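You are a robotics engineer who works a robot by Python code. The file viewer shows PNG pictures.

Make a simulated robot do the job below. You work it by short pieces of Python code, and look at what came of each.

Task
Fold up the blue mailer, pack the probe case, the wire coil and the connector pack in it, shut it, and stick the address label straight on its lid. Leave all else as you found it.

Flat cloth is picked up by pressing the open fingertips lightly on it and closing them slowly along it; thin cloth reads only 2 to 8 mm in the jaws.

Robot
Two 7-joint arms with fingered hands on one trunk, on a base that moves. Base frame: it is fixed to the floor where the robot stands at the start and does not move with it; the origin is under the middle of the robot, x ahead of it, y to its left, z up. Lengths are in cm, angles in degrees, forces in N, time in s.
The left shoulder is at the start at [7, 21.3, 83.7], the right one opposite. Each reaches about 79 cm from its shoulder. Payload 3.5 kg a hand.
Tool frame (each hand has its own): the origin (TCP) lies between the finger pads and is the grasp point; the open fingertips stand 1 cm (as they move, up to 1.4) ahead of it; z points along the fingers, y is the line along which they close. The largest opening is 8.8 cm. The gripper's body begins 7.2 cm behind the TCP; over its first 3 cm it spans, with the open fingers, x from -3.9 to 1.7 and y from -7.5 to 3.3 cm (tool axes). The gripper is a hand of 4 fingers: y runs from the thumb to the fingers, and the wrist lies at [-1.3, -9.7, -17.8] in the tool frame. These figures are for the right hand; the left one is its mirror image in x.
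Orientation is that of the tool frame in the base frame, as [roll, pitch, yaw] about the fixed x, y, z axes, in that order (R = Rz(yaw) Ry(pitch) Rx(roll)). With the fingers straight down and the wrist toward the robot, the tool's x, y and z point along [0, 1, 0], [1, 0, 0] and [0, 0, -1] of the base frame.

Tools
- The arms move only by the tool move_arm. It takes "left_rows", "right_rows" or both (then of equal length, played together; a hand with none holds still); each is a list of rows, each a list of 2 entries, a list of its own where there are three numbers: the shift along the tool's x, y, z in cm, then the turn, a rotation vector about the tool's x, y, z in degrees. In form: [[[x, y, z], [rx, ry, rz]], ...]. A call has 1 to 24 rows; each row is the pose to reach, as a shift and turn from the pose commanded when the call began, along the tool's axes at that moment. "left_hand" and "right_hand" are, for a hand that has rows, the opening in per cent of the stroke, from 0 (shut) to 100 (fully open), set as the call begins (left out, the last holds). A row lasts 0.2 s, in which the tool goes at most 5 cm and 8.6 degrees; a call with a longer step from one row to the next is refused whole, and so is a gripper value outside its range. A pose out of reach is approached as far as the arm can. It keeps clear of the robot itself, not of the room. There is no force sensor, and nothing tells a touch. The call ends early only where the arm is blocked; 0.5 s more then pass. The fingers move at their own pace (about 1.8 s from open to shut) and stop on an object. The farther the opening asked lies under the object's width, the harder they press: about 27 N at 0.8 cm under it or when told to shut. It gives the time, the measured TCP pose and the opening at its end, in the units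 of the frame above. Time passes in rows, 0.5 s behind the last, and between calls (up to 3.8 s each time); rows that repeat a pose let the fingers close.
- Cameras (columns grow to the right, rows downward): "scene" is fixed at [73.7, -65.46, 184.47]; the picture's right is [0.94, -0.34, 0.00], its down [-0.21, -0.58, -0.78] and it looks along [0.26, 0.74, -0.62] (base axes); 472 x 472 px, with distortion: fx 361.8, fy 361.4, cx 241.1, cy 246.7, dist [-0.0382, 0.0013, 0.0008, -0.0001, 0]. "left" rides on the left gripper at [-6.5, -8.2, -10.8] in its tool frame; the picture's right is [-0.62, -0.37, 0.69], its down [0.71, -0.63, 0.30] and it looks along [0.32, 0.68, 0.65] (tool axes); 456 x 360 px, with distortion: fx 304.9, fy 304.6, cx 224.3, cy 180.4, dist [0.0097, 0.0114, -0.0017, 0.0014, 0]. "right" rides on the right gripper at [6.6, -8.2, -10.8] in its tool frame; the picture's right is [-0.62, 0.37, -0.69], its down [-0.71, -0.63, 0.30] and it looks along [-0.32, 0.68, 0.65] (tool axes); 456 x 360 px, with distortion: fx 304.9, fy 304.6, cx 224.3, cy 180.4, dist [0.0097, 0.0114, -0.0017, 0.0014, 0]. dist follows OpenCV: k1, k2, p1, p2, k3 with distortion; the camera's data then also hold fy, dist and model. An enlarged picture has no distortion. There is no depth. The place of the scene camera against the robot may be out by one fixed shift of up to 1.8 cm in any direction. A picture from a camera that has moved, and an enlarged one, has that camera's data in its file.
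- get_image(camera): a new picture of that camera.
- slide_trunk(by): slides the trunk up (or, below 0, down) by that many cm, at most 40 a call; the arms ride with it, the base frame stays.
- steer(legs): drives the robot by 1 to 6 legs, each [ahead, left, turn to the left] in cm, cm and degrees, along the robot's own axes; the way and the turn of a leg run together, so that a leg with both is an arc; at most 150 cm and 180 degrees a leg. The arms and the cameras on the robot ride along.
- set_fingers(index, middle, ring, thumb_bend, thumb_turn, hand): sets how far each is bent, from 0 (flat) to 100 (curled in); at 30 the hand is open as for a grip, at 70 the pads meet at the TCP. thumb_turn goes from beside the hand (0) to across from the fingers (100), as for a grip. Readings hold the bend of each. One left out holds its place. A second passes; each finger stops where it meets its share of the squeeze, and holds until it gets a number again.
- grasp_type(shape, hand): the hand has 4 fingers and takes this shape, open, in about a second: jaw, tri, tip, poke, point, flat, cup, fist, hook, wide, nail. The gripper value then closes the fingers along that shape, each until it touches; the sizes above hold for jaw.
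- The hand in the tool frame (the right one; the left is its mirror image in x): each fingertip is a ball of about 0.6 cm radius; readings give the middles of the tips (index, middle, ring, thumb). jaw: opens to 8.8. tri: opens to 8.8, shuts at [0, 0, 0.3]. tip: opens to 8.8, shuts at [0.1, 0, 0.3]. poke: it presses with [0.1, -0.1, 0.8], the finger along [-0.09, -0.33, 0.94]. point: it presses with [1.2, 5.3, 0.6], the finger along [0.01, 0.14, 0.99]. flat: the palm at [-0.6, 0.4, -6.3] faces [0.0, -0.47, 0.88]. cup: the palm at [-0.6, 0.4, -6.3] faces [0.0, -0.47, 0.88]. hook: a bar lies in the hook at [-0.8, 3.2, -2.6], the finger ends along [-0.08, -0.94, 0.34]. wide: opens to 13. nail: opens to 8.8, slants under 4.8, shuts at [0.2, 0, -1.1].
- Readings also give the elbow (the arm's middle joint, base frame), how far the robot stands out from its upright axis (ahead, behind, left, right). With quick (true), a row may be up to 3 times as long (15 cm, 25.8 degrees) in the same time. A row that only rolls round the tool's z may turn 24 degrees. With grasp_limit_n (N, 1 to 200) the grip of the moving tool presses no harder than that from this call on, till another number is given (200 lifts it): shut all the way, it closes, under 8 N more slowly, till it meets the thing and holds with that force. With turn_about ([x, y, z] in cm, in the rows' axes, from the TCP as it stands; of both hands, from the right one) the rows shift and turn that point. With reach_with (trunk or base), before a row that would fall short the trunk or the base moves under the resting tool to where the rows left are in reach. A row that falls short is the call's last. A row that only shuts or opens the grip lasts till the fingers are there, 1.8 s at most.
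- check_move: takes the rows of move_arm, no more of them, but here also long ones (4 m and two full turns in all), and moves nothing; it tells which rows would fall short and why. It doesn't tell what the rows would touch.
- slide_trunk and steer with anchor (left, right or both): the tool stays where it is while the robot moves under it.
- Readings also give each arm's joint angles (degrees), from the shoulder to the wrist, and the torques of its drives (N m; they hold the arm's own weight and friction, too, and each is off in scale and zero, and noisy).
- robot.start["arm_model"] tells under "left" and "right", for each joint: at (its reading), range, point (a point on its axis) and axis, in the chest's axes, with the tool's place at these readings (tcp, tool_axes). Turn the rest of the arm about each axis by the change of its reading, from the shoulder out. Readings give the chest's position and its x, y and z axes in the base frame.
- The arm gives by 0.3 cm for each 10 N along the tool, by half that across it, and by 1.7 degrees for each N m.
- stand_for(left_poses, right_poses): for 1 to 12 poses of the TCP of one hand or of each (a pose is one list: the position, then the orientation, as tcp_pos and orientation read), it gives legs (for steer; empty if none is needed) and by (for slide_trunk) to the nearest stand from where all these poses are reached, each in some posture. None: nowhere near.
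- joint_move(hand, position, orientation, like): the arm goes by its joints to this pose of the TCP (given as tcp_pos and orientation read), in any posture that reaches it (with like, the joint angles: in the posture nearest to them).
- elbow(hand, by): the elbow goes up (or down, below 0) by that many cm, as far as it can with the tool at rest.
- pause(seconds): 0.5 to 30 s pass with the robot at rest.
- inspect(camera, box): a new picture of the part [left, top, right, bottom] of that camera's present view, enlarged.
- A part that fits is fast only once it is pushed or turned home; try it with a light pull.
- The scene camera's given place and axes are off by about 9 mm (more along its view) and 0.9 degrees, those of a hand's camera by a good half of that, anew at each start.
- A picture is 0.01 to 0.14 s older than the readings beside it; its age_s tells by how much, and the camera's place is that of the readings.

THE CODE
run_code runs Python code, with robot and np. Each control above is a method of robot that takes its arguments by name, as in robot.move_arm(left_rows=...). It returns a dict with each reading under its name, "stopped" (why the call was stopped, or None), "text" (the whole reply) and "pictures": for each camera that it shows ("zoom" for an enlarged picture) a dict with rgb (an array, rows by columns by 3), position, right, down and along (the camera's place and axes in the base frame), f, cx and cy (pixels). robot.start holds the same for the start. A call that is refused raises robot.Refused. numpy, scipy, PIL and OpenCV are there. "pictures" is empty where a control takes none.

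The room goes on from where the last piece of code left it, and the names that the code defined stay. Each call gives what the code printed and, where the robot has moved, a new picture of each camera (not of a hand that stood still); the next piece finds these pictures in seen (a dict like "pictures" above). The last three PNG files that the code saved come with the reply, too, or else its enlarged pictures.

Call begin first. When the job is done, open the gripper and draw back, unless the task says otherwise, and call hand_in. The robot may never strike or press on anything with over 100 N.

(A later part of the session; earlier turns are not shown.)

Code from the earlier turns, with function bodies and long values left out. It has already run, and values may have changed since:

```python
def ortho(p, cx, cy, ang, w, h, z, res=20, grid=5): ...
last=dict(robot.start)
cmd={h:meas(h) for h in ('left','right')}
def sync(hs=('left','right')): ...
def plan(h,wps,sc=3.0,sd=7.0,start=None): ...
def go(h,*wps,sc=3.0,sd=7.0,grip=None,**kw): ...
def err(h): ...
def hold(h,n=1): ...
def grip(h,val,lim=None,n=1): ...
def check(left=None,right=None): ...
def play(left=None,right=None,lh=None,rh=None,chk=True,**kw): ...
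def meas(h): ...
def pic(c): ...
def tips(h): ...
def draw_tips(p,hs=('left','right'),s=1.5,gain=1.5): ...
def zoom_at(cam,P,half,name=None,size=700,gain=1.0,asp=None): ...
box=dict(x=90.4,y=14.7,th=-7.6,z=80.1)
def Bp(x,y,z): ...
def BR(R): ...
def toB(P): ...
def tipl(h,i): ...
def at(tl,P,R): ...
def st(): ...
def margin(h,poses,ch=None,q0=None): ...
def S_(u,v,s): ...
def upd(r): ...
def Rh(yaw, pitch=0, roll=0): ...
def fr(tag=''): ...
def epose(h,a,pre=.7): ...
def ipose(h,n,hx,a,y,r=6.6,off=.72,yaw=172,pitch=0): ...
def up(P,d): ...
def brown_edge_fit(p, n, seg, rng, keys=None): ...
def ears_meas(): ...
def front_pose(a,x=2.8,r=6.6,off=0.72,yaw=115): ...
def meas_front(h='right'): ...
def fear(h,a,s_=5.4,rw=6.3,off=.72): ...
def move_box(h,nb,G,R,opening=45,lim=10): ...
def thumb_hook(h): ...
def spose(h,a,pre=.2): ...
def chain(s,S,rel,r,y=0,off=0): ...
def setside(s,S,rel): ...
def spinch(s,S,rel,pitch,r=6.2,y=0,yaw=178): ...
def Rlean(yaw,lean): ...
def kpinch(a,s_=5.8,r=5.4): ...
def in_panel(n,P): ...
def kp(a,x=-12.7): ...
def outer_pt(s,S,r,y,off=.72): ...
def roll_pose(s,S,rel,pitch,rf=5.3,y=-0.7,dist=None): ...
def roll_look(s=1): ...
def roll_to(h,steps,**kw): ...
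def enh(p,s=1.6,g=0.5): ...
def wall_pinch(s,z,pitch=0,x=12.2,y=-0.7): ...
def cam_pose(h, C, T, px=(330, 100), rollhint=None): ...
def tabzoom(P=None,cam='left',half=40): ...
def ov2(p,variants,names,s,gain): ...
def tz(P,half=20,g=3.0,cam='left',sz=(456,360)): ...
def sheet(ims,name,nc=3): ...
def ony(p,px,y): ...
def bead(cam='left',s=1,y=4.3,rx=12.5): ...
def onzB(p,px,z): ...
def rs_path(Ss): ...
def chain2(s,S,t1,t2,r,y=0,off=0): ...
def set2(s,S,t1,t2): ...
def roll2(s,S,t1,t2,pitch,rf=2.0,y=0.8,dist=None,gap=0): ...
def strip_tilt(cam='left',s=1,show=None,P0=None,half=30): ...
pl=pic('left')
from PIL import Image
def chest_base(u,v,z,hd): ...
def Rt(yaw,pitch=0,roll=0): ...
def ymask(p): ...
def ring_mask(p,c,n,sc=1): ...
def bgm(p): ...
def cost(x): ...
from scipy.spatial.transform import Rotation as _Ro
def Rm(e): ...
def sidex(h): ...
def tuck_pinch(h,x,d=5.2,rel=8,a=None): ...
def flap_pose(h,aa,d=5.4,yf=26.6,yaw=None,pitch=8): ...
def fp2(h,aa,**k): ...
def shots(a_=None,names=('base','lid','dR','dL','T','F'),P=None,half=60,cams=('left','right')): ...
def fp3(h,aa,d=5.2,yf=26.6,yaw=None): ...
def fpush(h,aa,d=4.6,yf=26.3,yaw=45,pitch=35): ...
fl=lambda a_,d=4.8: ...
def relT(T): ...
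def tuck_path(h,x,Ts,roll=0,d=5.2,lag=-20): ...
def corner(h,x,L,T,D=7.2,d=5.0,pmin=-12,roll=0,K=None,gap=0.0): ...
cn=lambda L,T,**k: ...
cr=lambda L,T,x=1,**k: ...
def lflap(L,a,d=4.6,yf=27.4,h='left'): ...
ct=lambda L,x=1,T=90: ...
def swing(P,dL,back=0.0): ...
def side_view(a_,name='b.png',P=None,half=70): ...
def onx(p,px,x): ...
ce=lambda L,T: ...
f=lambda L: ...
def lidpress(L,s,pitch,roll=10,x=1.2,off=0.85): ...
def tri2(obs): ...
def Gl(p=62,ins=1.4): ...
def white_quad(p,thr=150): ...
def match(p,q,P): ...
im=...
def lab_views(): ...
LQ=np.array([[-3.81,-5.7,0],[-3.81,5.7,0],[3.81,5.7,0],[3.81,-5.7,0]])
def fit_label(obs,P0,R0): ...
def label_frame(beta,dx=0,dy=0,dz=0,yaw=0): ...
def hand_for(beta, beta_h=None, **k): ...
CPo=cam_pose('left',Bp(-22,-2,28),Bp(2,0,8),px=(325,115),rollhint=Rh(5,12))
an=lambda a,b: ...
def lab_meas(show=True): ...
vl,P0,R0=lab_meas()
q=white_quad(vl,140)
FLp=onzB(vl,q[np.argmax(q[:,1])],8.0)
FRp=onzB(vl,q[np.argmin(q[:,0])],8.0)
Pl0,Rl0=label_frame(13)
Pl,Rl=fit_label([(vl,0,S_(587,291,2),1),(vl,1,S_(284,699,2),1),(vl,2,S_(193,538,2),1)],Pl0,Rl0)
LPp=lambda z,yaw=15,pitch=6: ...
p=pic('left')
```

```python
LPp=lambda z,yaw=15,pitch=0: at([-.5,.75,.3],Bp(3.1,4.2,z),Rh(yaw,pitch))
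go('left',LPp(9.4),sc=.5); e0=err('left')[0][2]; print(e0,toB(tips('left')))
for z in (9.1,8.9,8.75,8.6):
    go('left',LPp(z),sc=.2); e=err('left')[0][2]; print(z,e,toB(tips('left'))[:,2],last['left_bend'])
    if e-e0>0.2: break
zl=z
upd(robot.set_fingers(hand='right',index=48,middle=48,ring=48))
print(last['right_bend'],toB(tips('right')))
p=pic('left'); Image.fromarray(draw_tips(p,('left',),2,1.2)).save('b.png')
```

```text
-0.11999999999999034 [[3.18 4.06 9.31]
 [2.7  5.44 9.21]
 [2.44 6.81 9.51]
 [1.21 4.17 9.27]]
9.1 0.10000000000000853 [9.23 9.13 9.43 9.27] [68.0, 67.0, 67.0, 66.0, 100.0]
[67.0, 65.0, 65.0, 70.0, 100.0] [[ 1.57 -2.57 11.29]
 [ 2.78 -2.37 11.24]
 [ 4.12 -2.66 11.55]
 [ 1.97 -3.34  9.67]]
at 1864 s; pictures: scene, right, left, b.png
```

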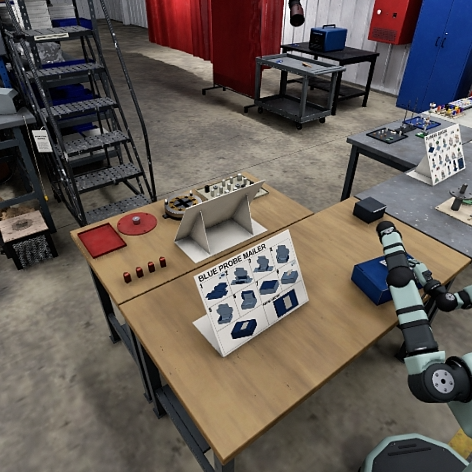

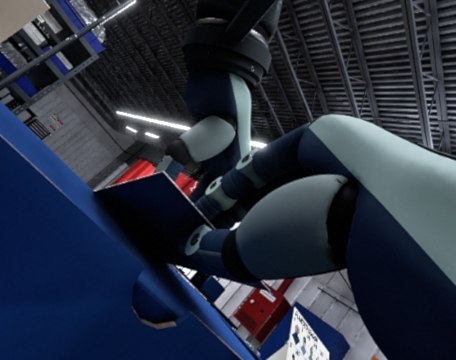

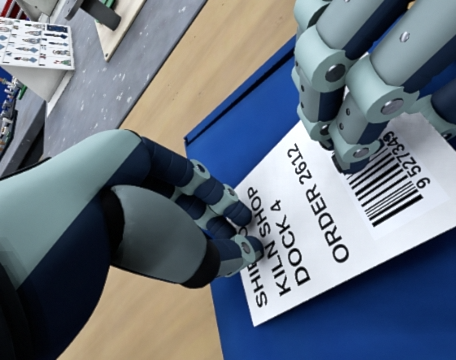

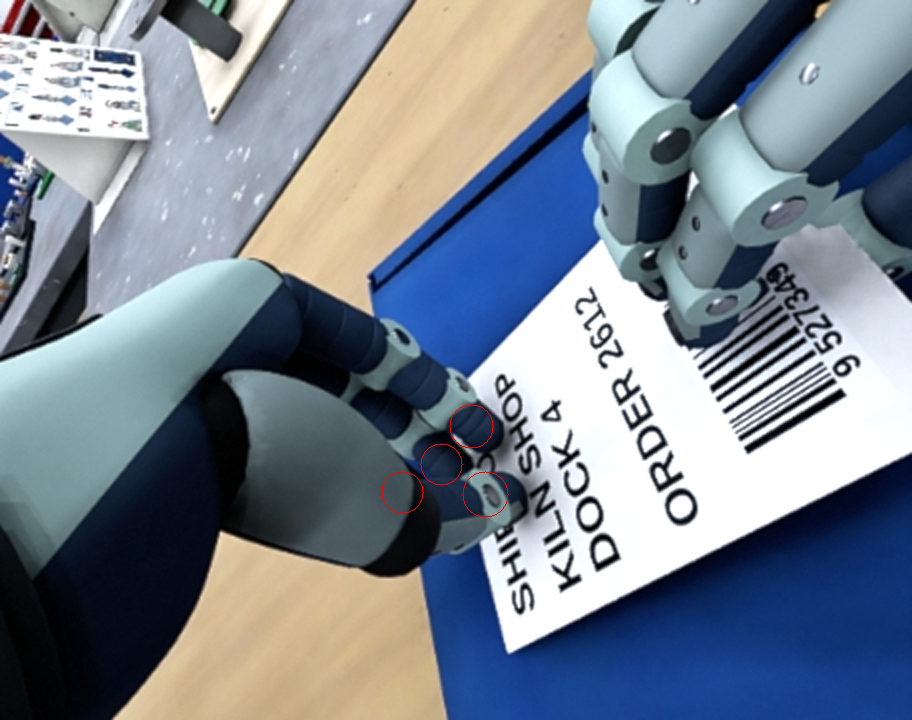

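```python
for z in (8.9,8.72):
    go('left',LPp(z),sc=.2); e=err('left')[0][2]; print(z,e,toB(tips('left'))[:,2],last['left_bend'])
print(last['right_bend'],toB(tips('right')))
H4=cmd['right']; Bm=BR(np.eye(3))
go('right',(H4[0]+Bm@[0,-0.8,-0.1],H4[1]),sc=.2)
print(last['right_bend'],toB(tips('right')),err('right')[0],err('left')[0])
p=pic('left'); Image.fromarray(draw_tips(p,('left',),2,1.2)).save('b.png')
```

```text
8.9 0.269999999999996 [9.2  9.11 9.4  9.24] [67.0, 67.0, 67.0, 68.0, 100.0]
8.72 0.4300000000000068 [9.18 9.08 9.38 9.23] [67.0, 67.0, 67.0, 67.0, 100.0]
[56.0, 55.0, 51.0, 71.0, 100.0] [[ 1.59 -1.9  12.09]
 [ 2.74 -1.83 12.16]
 [ 4.28 -1.99 12.76]
 [ 2.   -3.42  9.38]]
[50.0, 49.0, 48.0, 71.0, 100.0] [[ 1.39 -2.36 12.55]
 [ 2.64 -2.54 12.81]
 [ 4.22 -2.62 12.95]
 [ 1.94 -4.24  9.33]] [ 0.21 -0.1   0.07] [ 0.11 -0.11  0.44]
at 1867 s; pictures: scene, right, b.png
```

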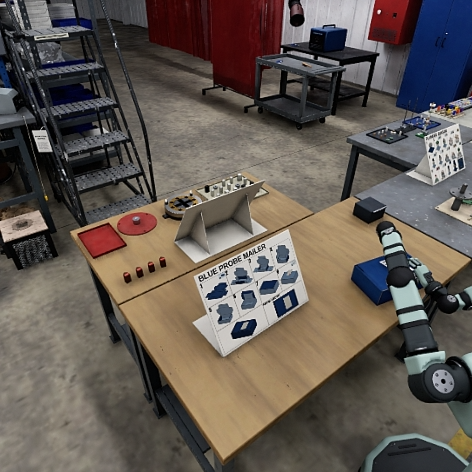

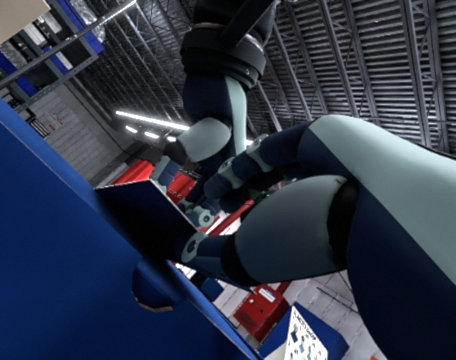

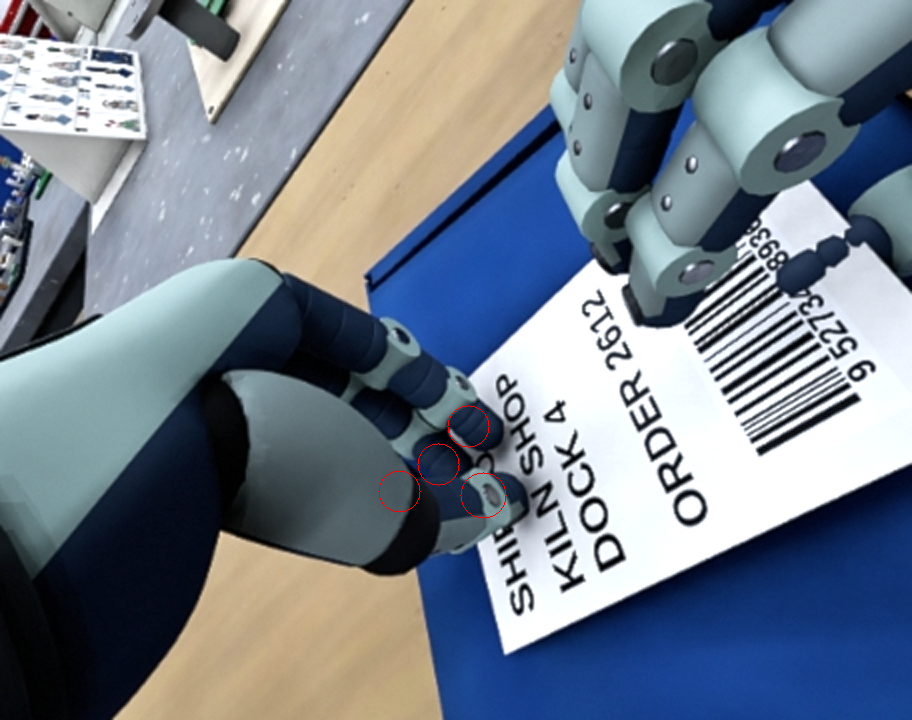

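```python
go('left',LPp(8.85),sc=.2)
go('right',(H4[0]+Bm@[0,-2.2,-0.15],H4[1]),sc=.2)
pa=pic('left'); print(err('left')[0],toB(tips('right'))[3])
go('right',(H4[0]+Bm@[0,-4.2,-0.1],H4[1]),sc=.2)
print(last['right_bend'],toB(tips('right')),err('right')[0],err('left')[0],toB(tips('left')))
pb=pic('left'); sheet([draw_tips(pa,('left',),1.5,1.2),draw_tips(pb,('left',),1.5,1.2)],'b.png',2)
```

```text
[-0.01 -0.11  0.14] [ 1.78 -5.71  9.39]
[50.0, 48.0, 48.0, 74.0, 100.0] [[ 1.27 -5.83 12.61]
 [ 2.66 -5.85 12.69]
 [ 4.1  -6.06 12.89]
 [ 1.79 -7.59  9.66]] [ 0.07 -0.12  0.02] [ 0.01  0.07 -0.12] [[3.24 4.32 8.61]
 [2.91 5.67 8.66]
 [2.55 7.05 8.96]
 [1.24 4.25 8.84]]
at 1873 s; pictures: scene, right, b.png
```

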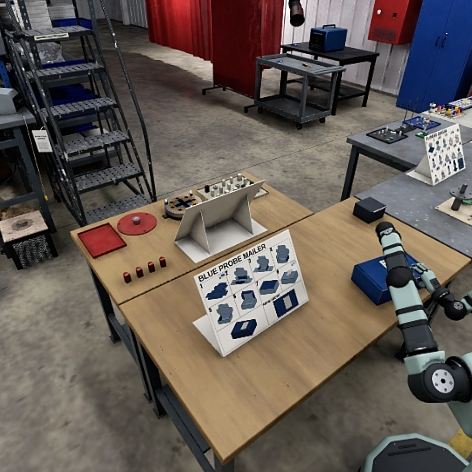

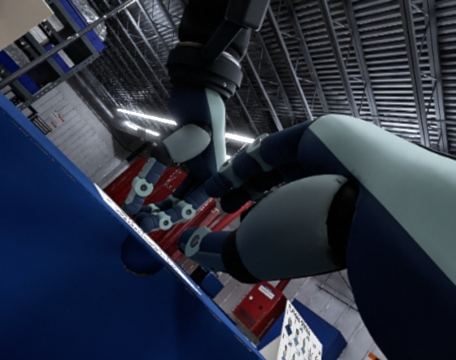

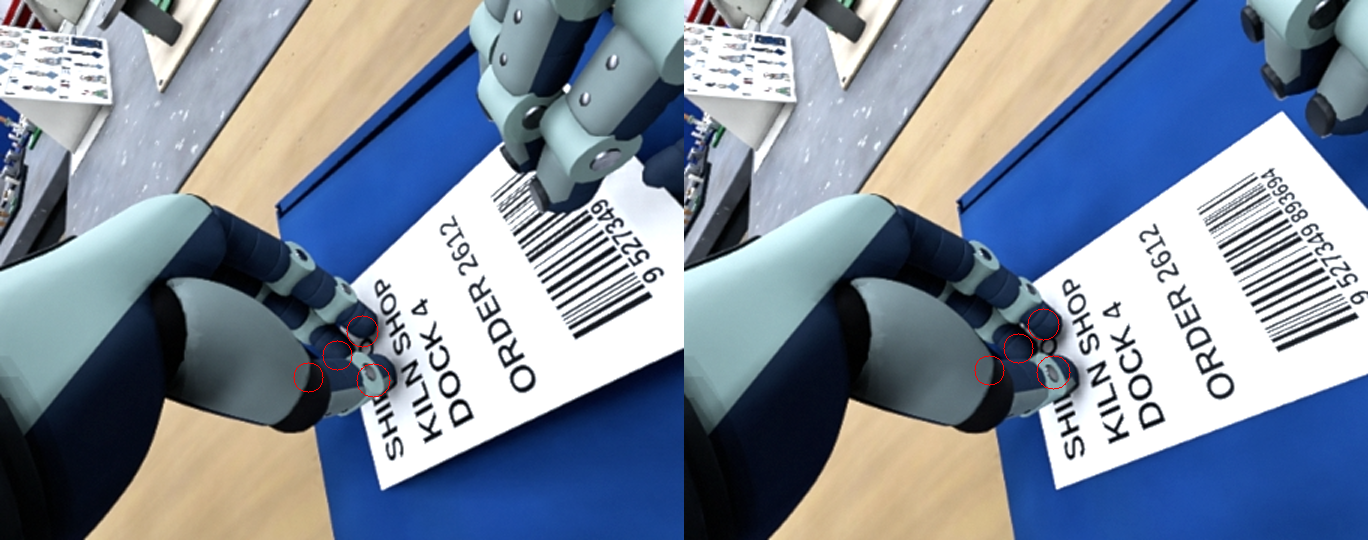

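```python
go('right',(H4[0]+Bm@[3,-9,4],H4[1]),(Bp(22,-14,20),Rh(120,35)),sc=2,grip=100,grasp_limit_n=200)
go('left',LPp(11),sc=.7)
CP2=cam_pose('left',Bp(-12,-6,30),Bp(1,0,8),px=(335,105),rollhint=Rh(15,0))
print(toB(CP2[0]),[round(m[0]) for m in margin('left',[CP2],q0=last['left_joint angles'])])
try: go('left',CP2,sc=2)
except Exception as ex: print(ex); go('left',CPo,sc=2)
pl=pic('left')
im=ortho(pl,box['x'],box['y'],box['th'],30,21,88.1,res=30,grid=2); Image.fromarray(im).save('b.png')
```

```text
left hand would fall short: row 2, 3, 4 (row 2: the arm is stretched; short by 0.6 cm and 0.0 degrees; the last pose is in reach with the trunk moved by 5.0 cm; with reach_with the robot looks for a place from which the rows are in reach)
left fingertips at the last pose, as now bent (base frame): [[171.2, 23.0, 90.9], [170.7, 24.3, 90.9], [170.2, 25.6, 91.2], [169.1, 22.7, 91.0]]
Traceback (most recent call last):
  File "code308", line 2, in <module>
    go('left',LPp(11),sc=.7)
    ~~^^^^^^^^^^^^^^^^^^^^^^
  File "code7", line 37, in go
    return play(**{h:plan(h,wps,sc,sd),h[0]+'h':grip},**kw)
  File "code28", line 12, in play
    if 'short' in t: print(t[:600]); raise RuntimeError('unreachable')
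                                     ^^^^^^^^^^^^^^^^^^^^^^^^^^^^^^^^^
RuntimeError: unreachable
at 1877 s; pictures: scene, right
```

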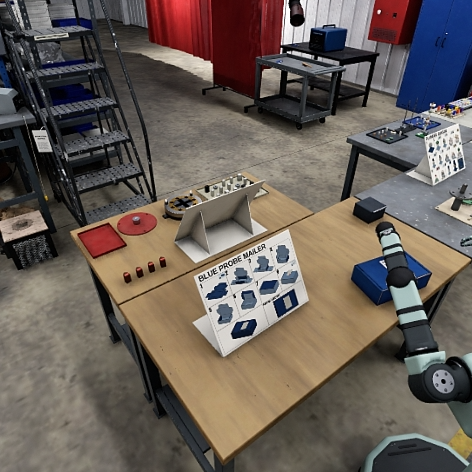

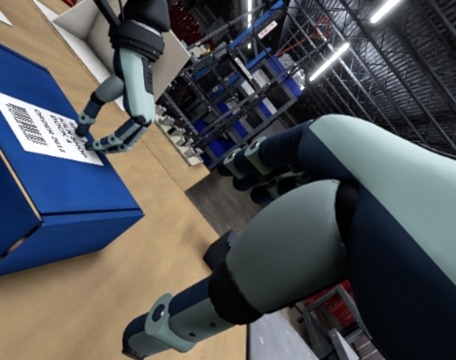

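```python
r=upd(robot.slide_trunk(by=9)); print(r['stopped']); sync()
go('left',(np.array([80,16,99.]),Rt(15,15)),(np.array([62,6,100.]),Rt(30,25)),sc=2.5,grip=100)
CP3=cam_pose('right',Bp(6,-14,31),Bp(0,0,8),px=(125,110),rollhint=Rh(125,0))
print(toB(CP3[0]),np.round(BR(np.eye(3)).T@CP3[1],2),[round(m[0]) for m in margin('right',[CP3],q0=last['right_joint angles'])])
go('right',CP3,sc=2.5)
pr=pic('right')
Image.fromarray(ortho(pr,box['x'],box['y'],box['th'],30,21,88.1,res=30,grid=2)).save('b.png')
ps_=zoom_at('scene',Bp(0,0,8),38)
Image.fromarray(ortho(ps_,box['x'],box['y'],box['th'],30,21,88.1,res=30,grid=2)).save('c.png')
```

```text
None
[ 9.49 -4.32 19.95] [[-0.86 -0.48  0.18]
 [-0.5   0.87 -0.06]
 [-0.12 -0.14 -0.98]] [32]
at 1888 s; pictures: scene, right, left, b.png, c.png
```

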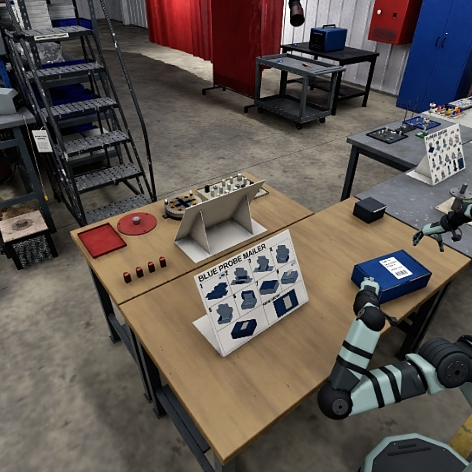

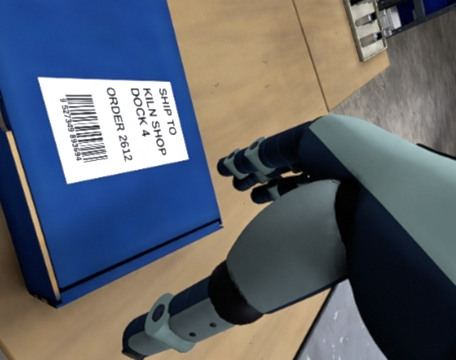

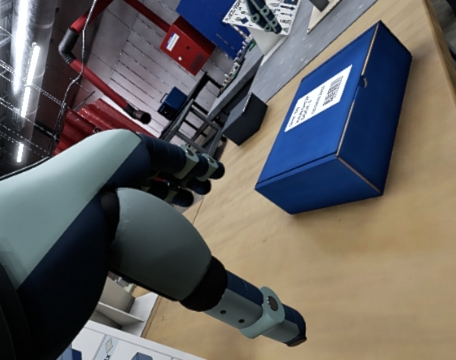

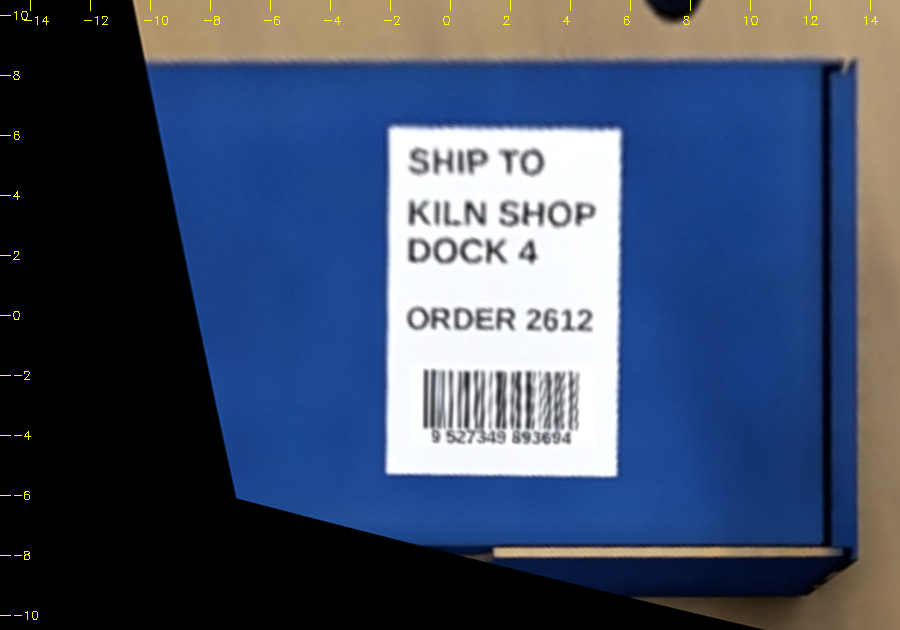

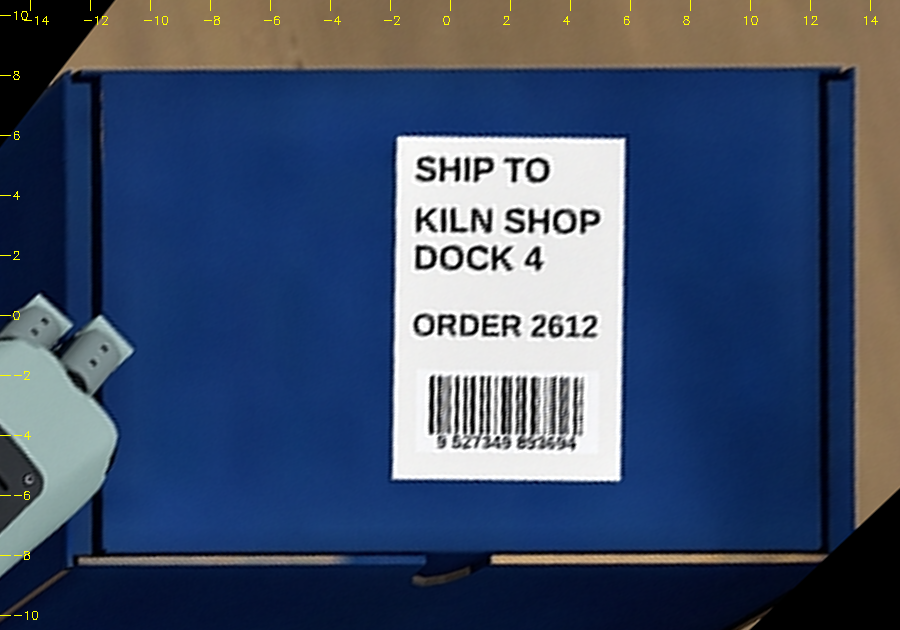

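```python
print(box)
st()
```

```text
{'x': np.float64(94.62090819862853), 'y': np.float64(15.552000669657561), 'th': -12.190121432739739, 'z': 80.1, 'tilt': 0}
left err [ 0.06 -0.58 -0.4 ] [ 0.65 -0.32  0.5 ] bend [30.0, 30.0, 30.0, 34.0, 97.0] q [154. 110.  76. 146.  70. -12. -70.]
right err [0.15 0.03 0.15] [-0.34  0.11 -0.23] bend [32.0, 30.0, 29.0, 34.0, 98.0] q [130.  10.  56.  68.  49. -32. -69.]
at 1888 s; pictures: none, as the robot has not moved
```

```python
grip('right',8,None,2)
print(last['right_fingertips'])
print(toB(meas('right')[0]))
p=pic('scene')
z=zoom_at('scene',np.array([Bp(0,0,8)]),45,'z1.png',700)
from PIL import Image
Image.fromarray(ortho(z,box['x'],box['y'],box['th'],30,21,88.1,res=30,grid=2)).save('o1.png')
for yaw,pit in [(110,5),(120,5),(100,10)]:
    R=Rh(yaw,pit)
    for xy in [(1.8,0.3),(-0.8,-4.2),(4.5,-4.2),(-0.8,4.9),(4.5,4.9)]:
        try: print(yaw,pit,xy,margin('right',(Bp(xy[0],xy[1],8.6),R)))
        except Exception as e: print('E',e); break
```

```text
right width 0.81 bend [70.0, 69.0, 67.0, 67.0, 100.0]
[[0.55, 0.67, 0.2], [-0.91, 0.81, 0.21], [-2.3, 1.07, 0.0], [0.14, -0.52, -0.01]]
[ 9.56 -4.27 19.96]
E too many values to unpack (expected 2)
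E too many values to unpack (expected 2)
E too many values to unpack (expected 2)
at 1893 s; pictures: scene, right, z1.png, o1.png
```

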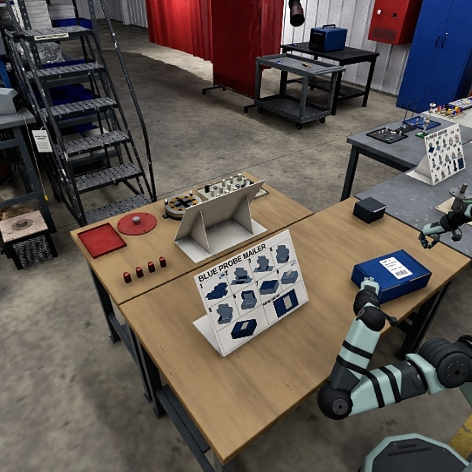

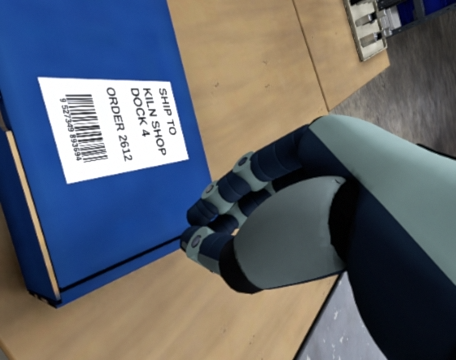

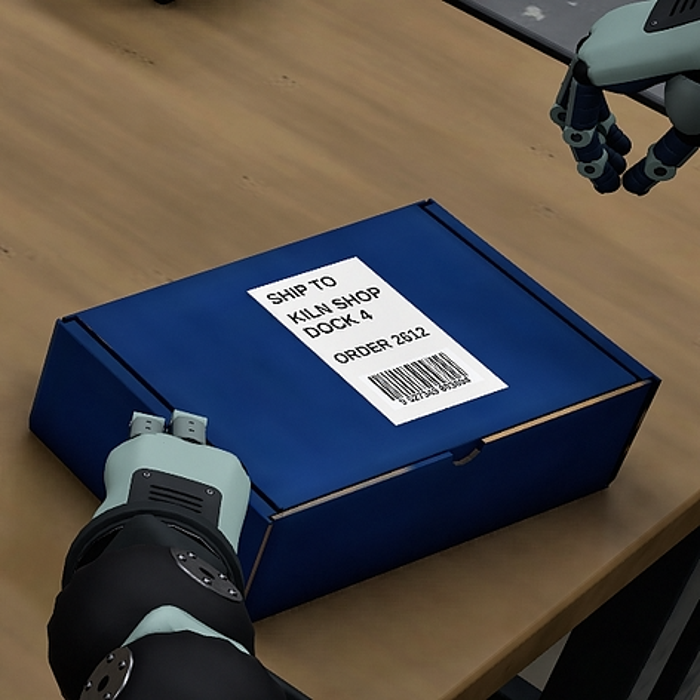

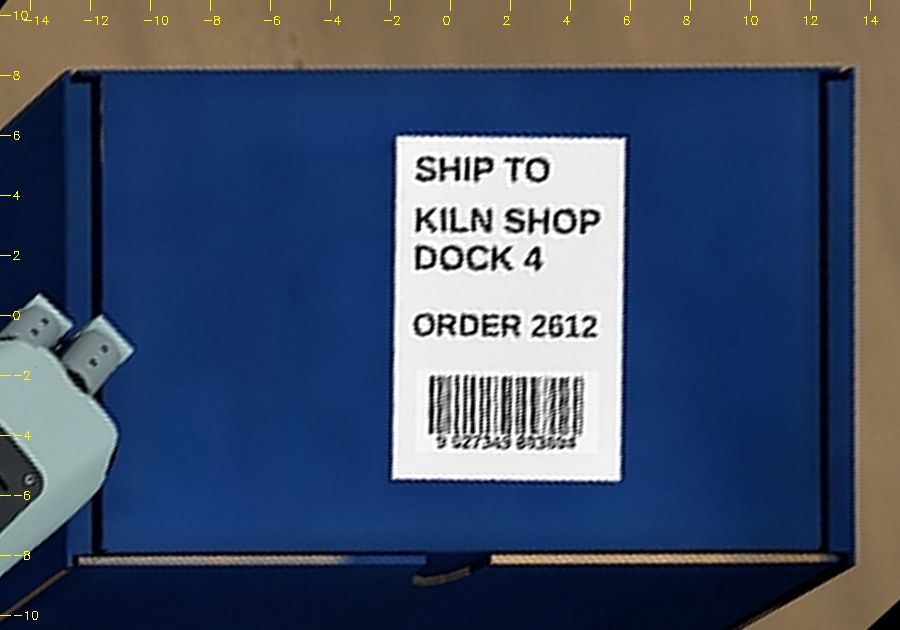

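```python
pts=[(1.9,0.3),(-0.4,-4.0),(4.2,-4.0),(-0.4,4.6),(4.2,4.6)]
q0=last['right_joint angles']
for yaw,pit in [(110,5),(120,5),(110,12),(100,10),(120,15)]:
    R=Rh(yaw,pit)
    o=margin('right',[(Bp(x,y,8.6),R) for x,y in pts],q0=q0)
    print(yaw,pit,[round(float(m[0]),1) for m in o], np.round(o[3][1]))
    print('   tips z', np.round([(R@tipl('right',i))[2] for i in range(4)],2))
```

```text
110 5 [33.1, 36.3, 42.4, 21.3, 26.6] [106.  -2.  66.  51.  39. -11. -62.]
   tips z [-0.14 -0.14  0.09 -0.04]
120 5 [33.8, 38.1, 43.6, 21.1, 25.9] [106.  -2.  62.  47.  32. -21. -68.]
   tips z [-0.14 -0.14  0.09 -0.04]
110 12 [38.6, 41.2, 47.6, 28.5, 33.6] [104.   6.  71.  62.  34.   0. -63.]
   tips z [-0.06 -0.04  0.22 -0.1 ]
100 10 [34.5, 36.1, 42.9, 24.8, 30.5] [105.   2.  72.  60.  41.   6. -54.]
   tips z [-0.08 -0.07  0.19 -0.08]
120 15 [41.5, 45.2, 50.9, 31.3, 35.7] [103.   8.  68.  62.  25.  -8. -71.]
   tips z [-0.02  0.01  0.28 -0.12]
at 1893 s; pictures: none, as the robot has not moved
```

```python
RP=Rh(110,10)
go('right',(Bp(1.9,0.3,13),RP))
go('right',(Bp(1.9,0.3,10),RP),sc=1.5)
e0=err('right')[0]; print('free',e0,toB(meas('right')[0]))
def press_at(x,y,z0=9.2,zmin=7.4,lim=0.36,dz=0.2,holdn=6):
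    z=z0
    while z>=zmin-1e-6:
        go('right',(Bp(x,y,z),RP),sc=1.0)
        e=err('right')[0]; print(round(z,2),'err',np.round(e,2),'tcp',np.round(toB(meas('right')[0]),2),'w',last['right_gripper_width'],last['stopped'])
        if e[2]>lim or last['stopped']: break
        z-=dz
    play(right=hold('right',holdn))
    print('held',np.round(err('right')[0],2))
press_at(1.9,0.3)
z=zoom_at('scene',np.array([Bp(0,0,8)]),45,'z1.png',700)
```

```text
free [ 0.14 -0.    0.08] [ 2.03  0.33 10.08]
9.2 err [0.09 0.   0.23] tcp [1.98 0.32 9.43] w 0.71 None
9.0 err [0.2  0.01 0.14] tcp [2.1  0.35 9.14] w 0.74 None
8.8 err [ 0.08 -0.1   0.08] tcp [2.   0.22 8.88] w 0.75 None
8.6 err [ 0.1  -0.11  0.23] tcp [2.02 0.22 8.83] w 0.74 None
8.4 err [ 0.08 -0.05  0.45] tcp [1.99 0.27 8.85] w 0.72 None
held [ 0.06 -0.06  0.44]
at 1901 s; pictures: scene, right, z1.png
```

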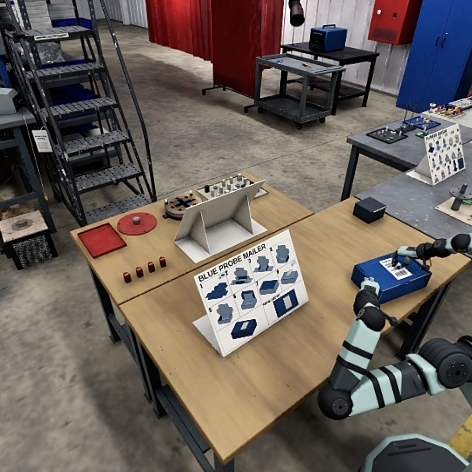

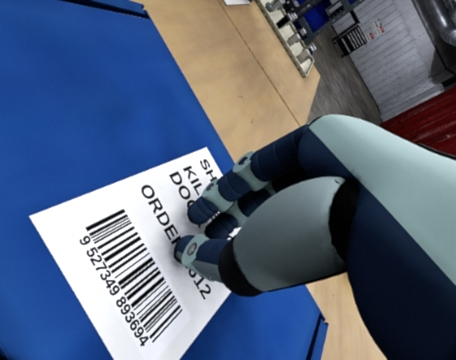

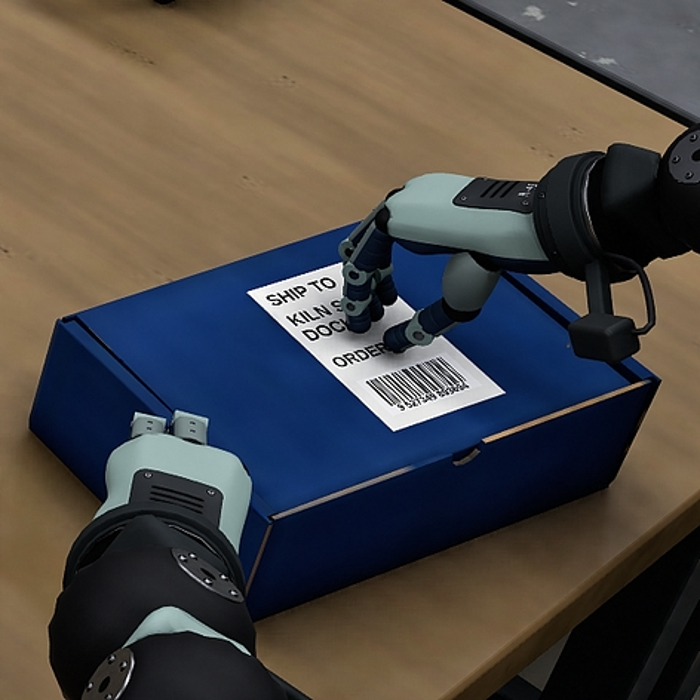

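```python
play(right=hold('right',5))
go('right',(Bp(1.9,0.3,10),RP),sc=0.6)
go('right',(Bp(6,-2,17),RP))
z=zoom_at('scene',np.array([Bp(0,0,8)]),45,'z1.png',700)
Image.fromarray(ortho(z,box['x'],box['y'],box['th'],30,21,88.1,res=30,grid=2)).save('o1.png')
```

```text
at 1904 s; pictures: scene, right, z1.png, o1.png
```

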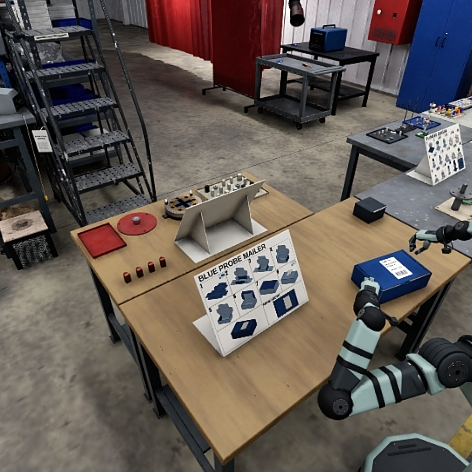

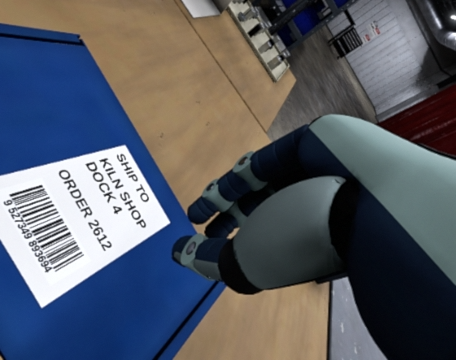

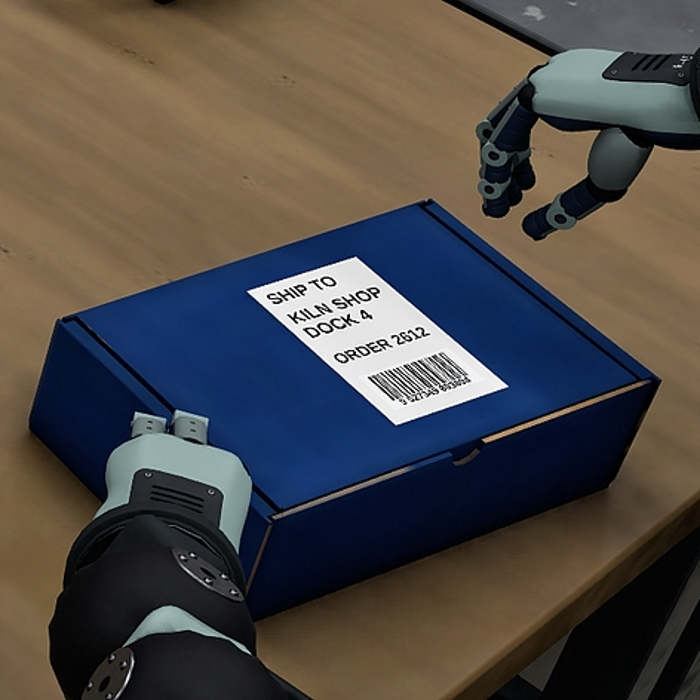

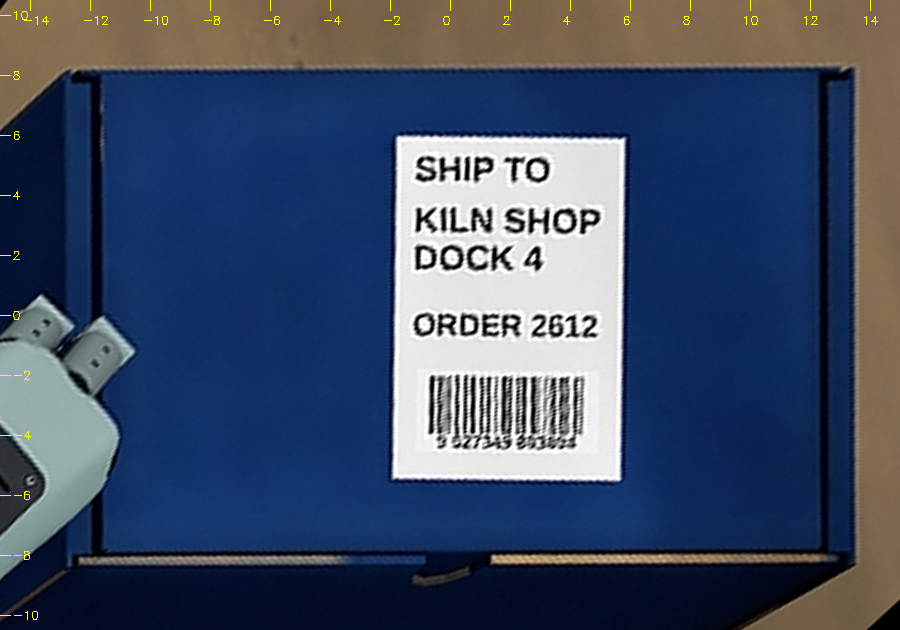

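```python
print(last['right_fingertips'],last['right_bend'],last['right_gripper_width'])
for (x,y) in [(1.9,4.2),(-0.2,4.3),(3.6,4.3),(3.6,-3.6),(-0.2,-3.6),(1.9,-3.6)]:
    print('--',x,y)
    go('right',(Bp(x,y,11),RP))
    go('right',(Bp(x,y,9.5),RP),sc=1.0)
    press_at(x,y,z0=9.0,zmin=7.8,lim=0.36,holdn=6)
    go('right',(Bp(x,y,10.5),RP),sc=0.8)
    print(last['right_fingertips'])
go('right',(Bp(6,-2,17),RP))
z=zoom_at('scene',np.array([Bp(0,0,8)]),45,'z1.png',700)
Image.fromarray(ortho(z,box['x'],box['y'],box['th'],30,21,88.1,res=30,grid=2)).save('o1.png')
```

```text
[[0.47, 0.92, 0.38], [-0.91, 0.88, 0.25], [-2.3, 1.07, 0.0], [-0.04, -0.97, 0.29]] [67.0, 67.0, 67.0, 67.0, 100.0] 0.61
-- 1.9 4.2
9.0 err [ 0.13 -0.03  0.35] tcp [2.03 4.19 9.35] w 0.61 None
8.8 err [-0.04  0.05  0.38] tcp [1.85 4.24 9.18] w 0.7 None
held [-0.08  0.05  0.38]
[[0.47, 0.92, 0.38], [-0.91, 0.88, 0.25], [-2.3, 1.07, 0.0], [-0.04, -0.97, 0.29]]
-- -0.2 4.3
9.0 err [0.06 0.08 0.16] tcp [-0.16  4.39  9.16] w 0.69 None
8.8 err [ 0.04 -0.08  0.32] tcp [-0.14  4.23  9.12] w 0.71 None
8.6 err [0.05 0.06 0.48] tcp [-0.16  4.37  9.08] w 0.79 None
held [0.01 0.03 0.51]
[[0.47, 0.92, 0.38], [-0.91, 0.88, 0.25], [-2.3, 1.07, 0.0], [0.15, -0.95, 0.18]]
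-- 3.6 4.3
9.0 err [ 0.23 -0.03  0.26] tcp [3.83 4.32 9.26] w 0.79 None
8.8 err [0.1  0.01 0.26] tcp [3.69 4.33 9.06] w 0.66 None
8.6 err [0.09 0.   0.48] tcp [3.69 4.32 9.08] w 0.59 None
held [0.12 0.03 0.44]
[[0.47, 0.92, 0.38], [-0.91, 0.88, 0.25], [-2.3, 1.07, 0.0], [-0.04, -1.01, 0.33]]
-- 3.6 -3.6
9.0 err [-0.03  0.09  0.08] tcp [ 3.55 -3.52  9.08] w 0.68 None
8.8 err [ 0.22 -0.05  0.17] tcp [ 3.83 -3.6   8.97] w 0.68 None
8.6 err [0.12 0.05 0.18] tcp [ 3.7  -3.52  8.78] w 0.69 None
8.4 err [ 0.13 -0.    0.34] tcp [ 3.73 -3.58  8.74] w 0.7 None
8.2 err [0.09 0.06 0.53] tcp [ 3.67 -3.52  8.73] w 0.79 None
held [-0.    0.03  0.58]
[[0.47, 0.92, 0.38], [-0.91, 0.88, 0.25], [-2.3, 1.07, 0.0], [0.04, -1.12, 0.29]]
-- -0.2 -3.6
9.0 err [0.11 0.09 0.22] tcp [-0.11 -3.49  9.22] w 0.69 None
8.8 err [-0.1   0.04  0.24] tcp [-0.31 -3.58  9.04] w 0.71 None
8.6 err [0.06 0.06 0.4 ] tcp [-0.15 -3.53  9.  ] w 0.7 None
held [0.08 0.09 0.42]
[[0.47, 0.92, 0.38], [-0.91, 0.88, 0.25], [-2.3, 1.07, 0.0], [0.03, -0.97, 0.3]]
-- 1.9 -3.6
9.0 err [0.17 0.03 0.46] tcp [ 2.06 -3.53  9.46] w 0.64 None
held [0.16 0.03 0.18]
[[0.47, 0.92, 0.38], [-0.91, 0.88, 0.25], [-2.3, 1.07, 0.0], [-0.08, -1.14, 0.35]]
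at 1943 s; pictures: scene, z1.png, o1.png
```

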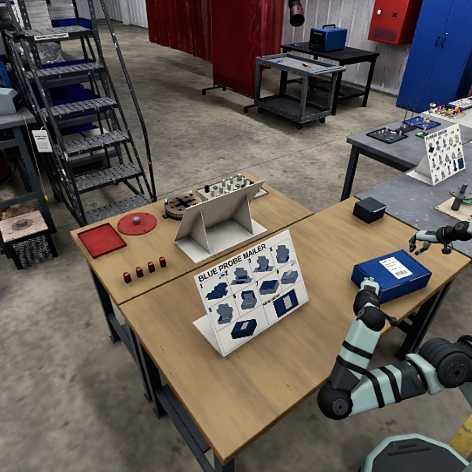

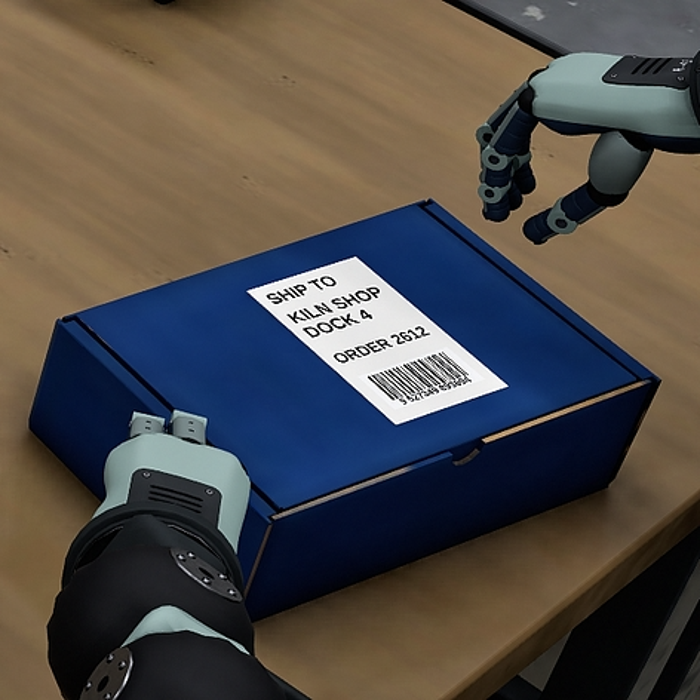

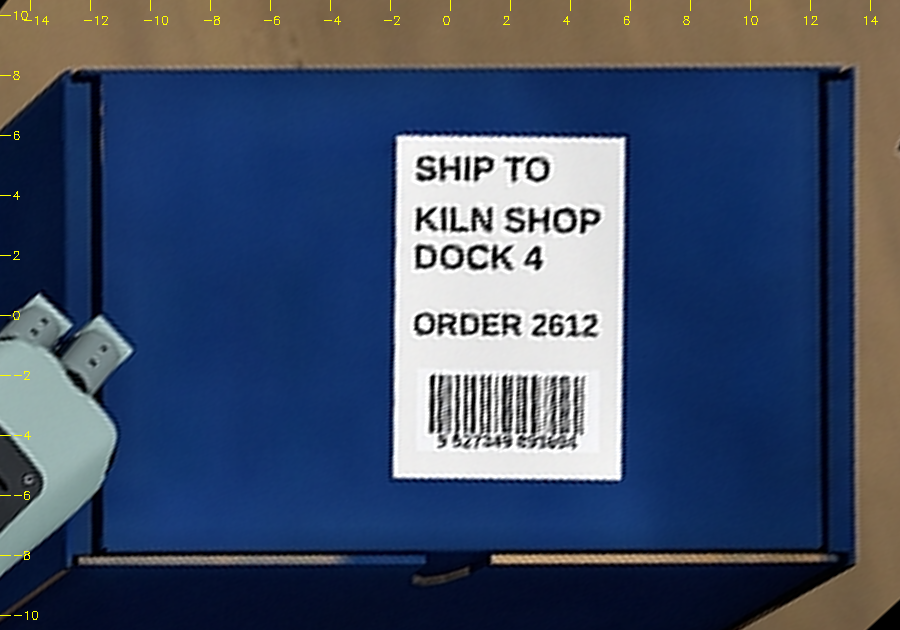

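```python
z0=zoom_at('scene',np.array([Bp(0,0,8)]),40,None,700)
oA=ortho(z0,box['x'],box['y'],box['th'],30,21,88.1,res=30,grid=0)
x,y=1.9,-3.6
go('right',(Bp(x,y,11),RP)); go('right',(Bp(x,y,9.4),RP),sc=1.0); go('right',(Bp(x,y,8.3),RP),sc=0.3)
play(right=hold('right',8)); print('held',np.round(err('right')[0],2))
go('right',(Bp(x,y,10.5),RP),sc=0.8)
x,y=1.9,0.3
go('right',(Bp(x,y,10.5),RP)); go('right',(Bp(x,y,9.4),RP),sc=1.0); go('right',(Bp(x,y,8.45),RP),sc=0.3)
play(right=hold('right',8)); print('held',np.round(err('right')[0],2))
go('right',(Bp(x,y,8.85),RP),sc=0.3); print('light',np.round(err('right')[0],2))
pa=pic('right')
go('right',(Bp(x-1.0,y,8.85),RP),sc=0.25); print('rub',np.round(err('right')[0],2))
pb=pic('right')
go('right',(Bp(x-1.0,y,10.5),RP),sc=0.8)
go('right',(Bp(6,-2,17),RP))
z=zoom_at('scene',np.array([Bp(0,0,8)]),40,None,700)
oB=ortho(z,box['x'],box['y'],box['th'],30,21,88.1,res=30,grid=2)
Image.fromarray(oB).save('o1.png')
Image.fromarray(np.hstack([pa['rgb'],pb['rgb']])).save('ab.png')
d=np.abs(oA.astype(int)-oB.astype(int)).sum(2).clip(0,255).astype(np.uint8); Image.fromarray(d).save('d.png')
```

```text
held [0.11 0.05 0.5 ]
held [0.16 0.07 0.65]
light [0.2  0.16 0.15]
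rub [0.2  0.18 0.18]
at 1959 s; pictures: scene, o1.png, ab.png, d.png
```

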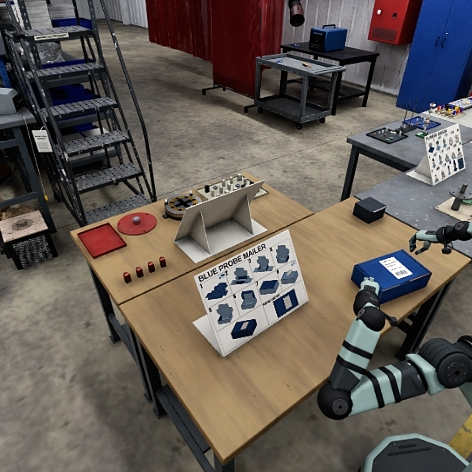

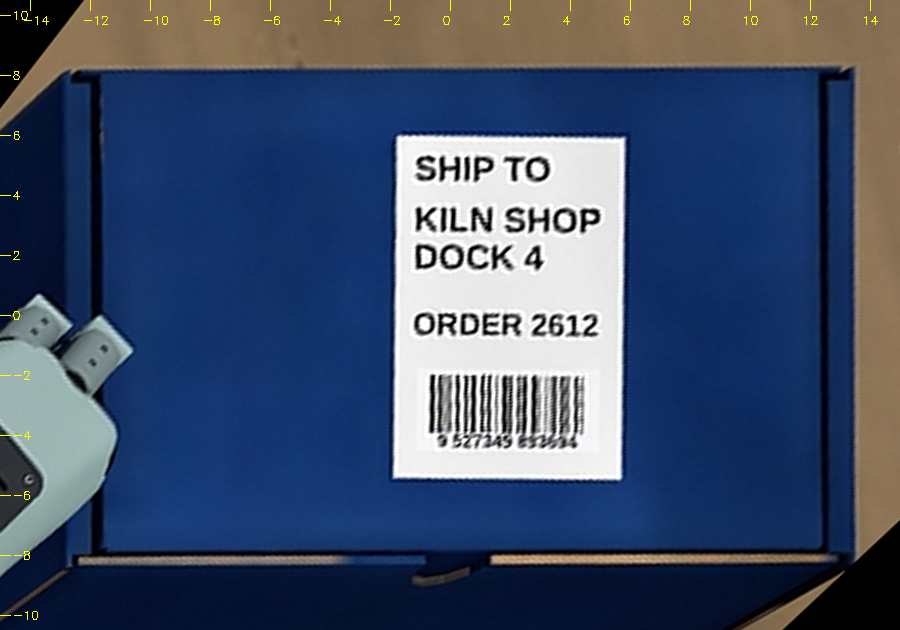

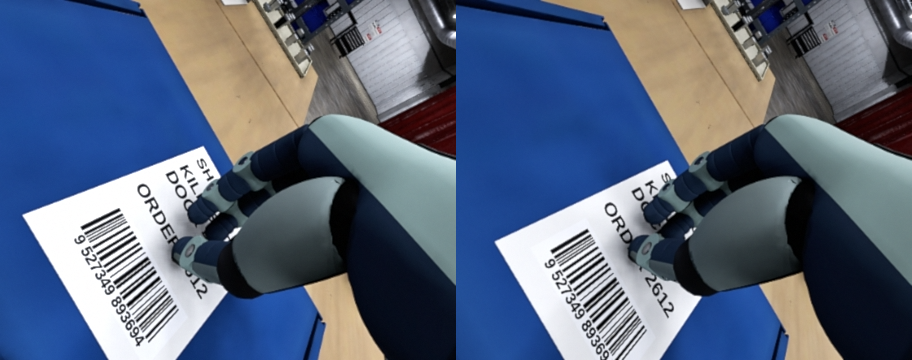

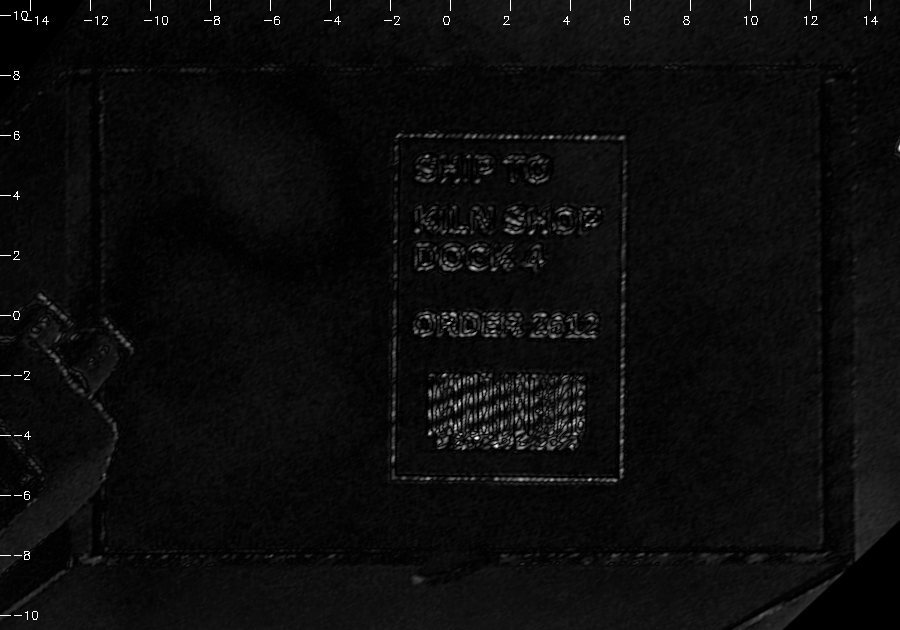

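```python
x,y=2.4,2.0
go('right',(Bp(x,y,10.5),RP)); go('right',(Bp(x,y,9.4),RP),sc=1.0); go('right',(Bp(x,y,8.75),RP),sc=0.3)
print('held',np.round(err('right')[0],2))
pa=pic('right')
go('right',(Bp(x-1.2,y,8.75),RP),sc=0.2); print('rub',np.round(err('right')[0],2))
pb=pic('right'); zb=zoom_at('scene',np.array([Bp(0,0,8)]),40,None,700)
go('right',(Bp(x-1.2,y,10.5),RP),sc=0.6)
go('right',(Bp(6,-2,17),RP))
z=zoom_at('scene',np.array([Bp(0,0,8)]),40,None,700)
oB=ortho(z,box['x'],box['y'],box['th'],30,21,88.1,res=30,grid=2)
Image.fromarray(oB).save('o1.png')
Image.fromarray(np.hstack([pa['rgb'],pb['rgb']])).save('ab.png')
Image.fromarray(zb['rgb']).save('d.png')
```

```text
held [0.06 0.07 0.31]
rub [-0.04  0.    0.37]
at 1966 s; pictures: scene, o1.png, ab.png, d.png
```

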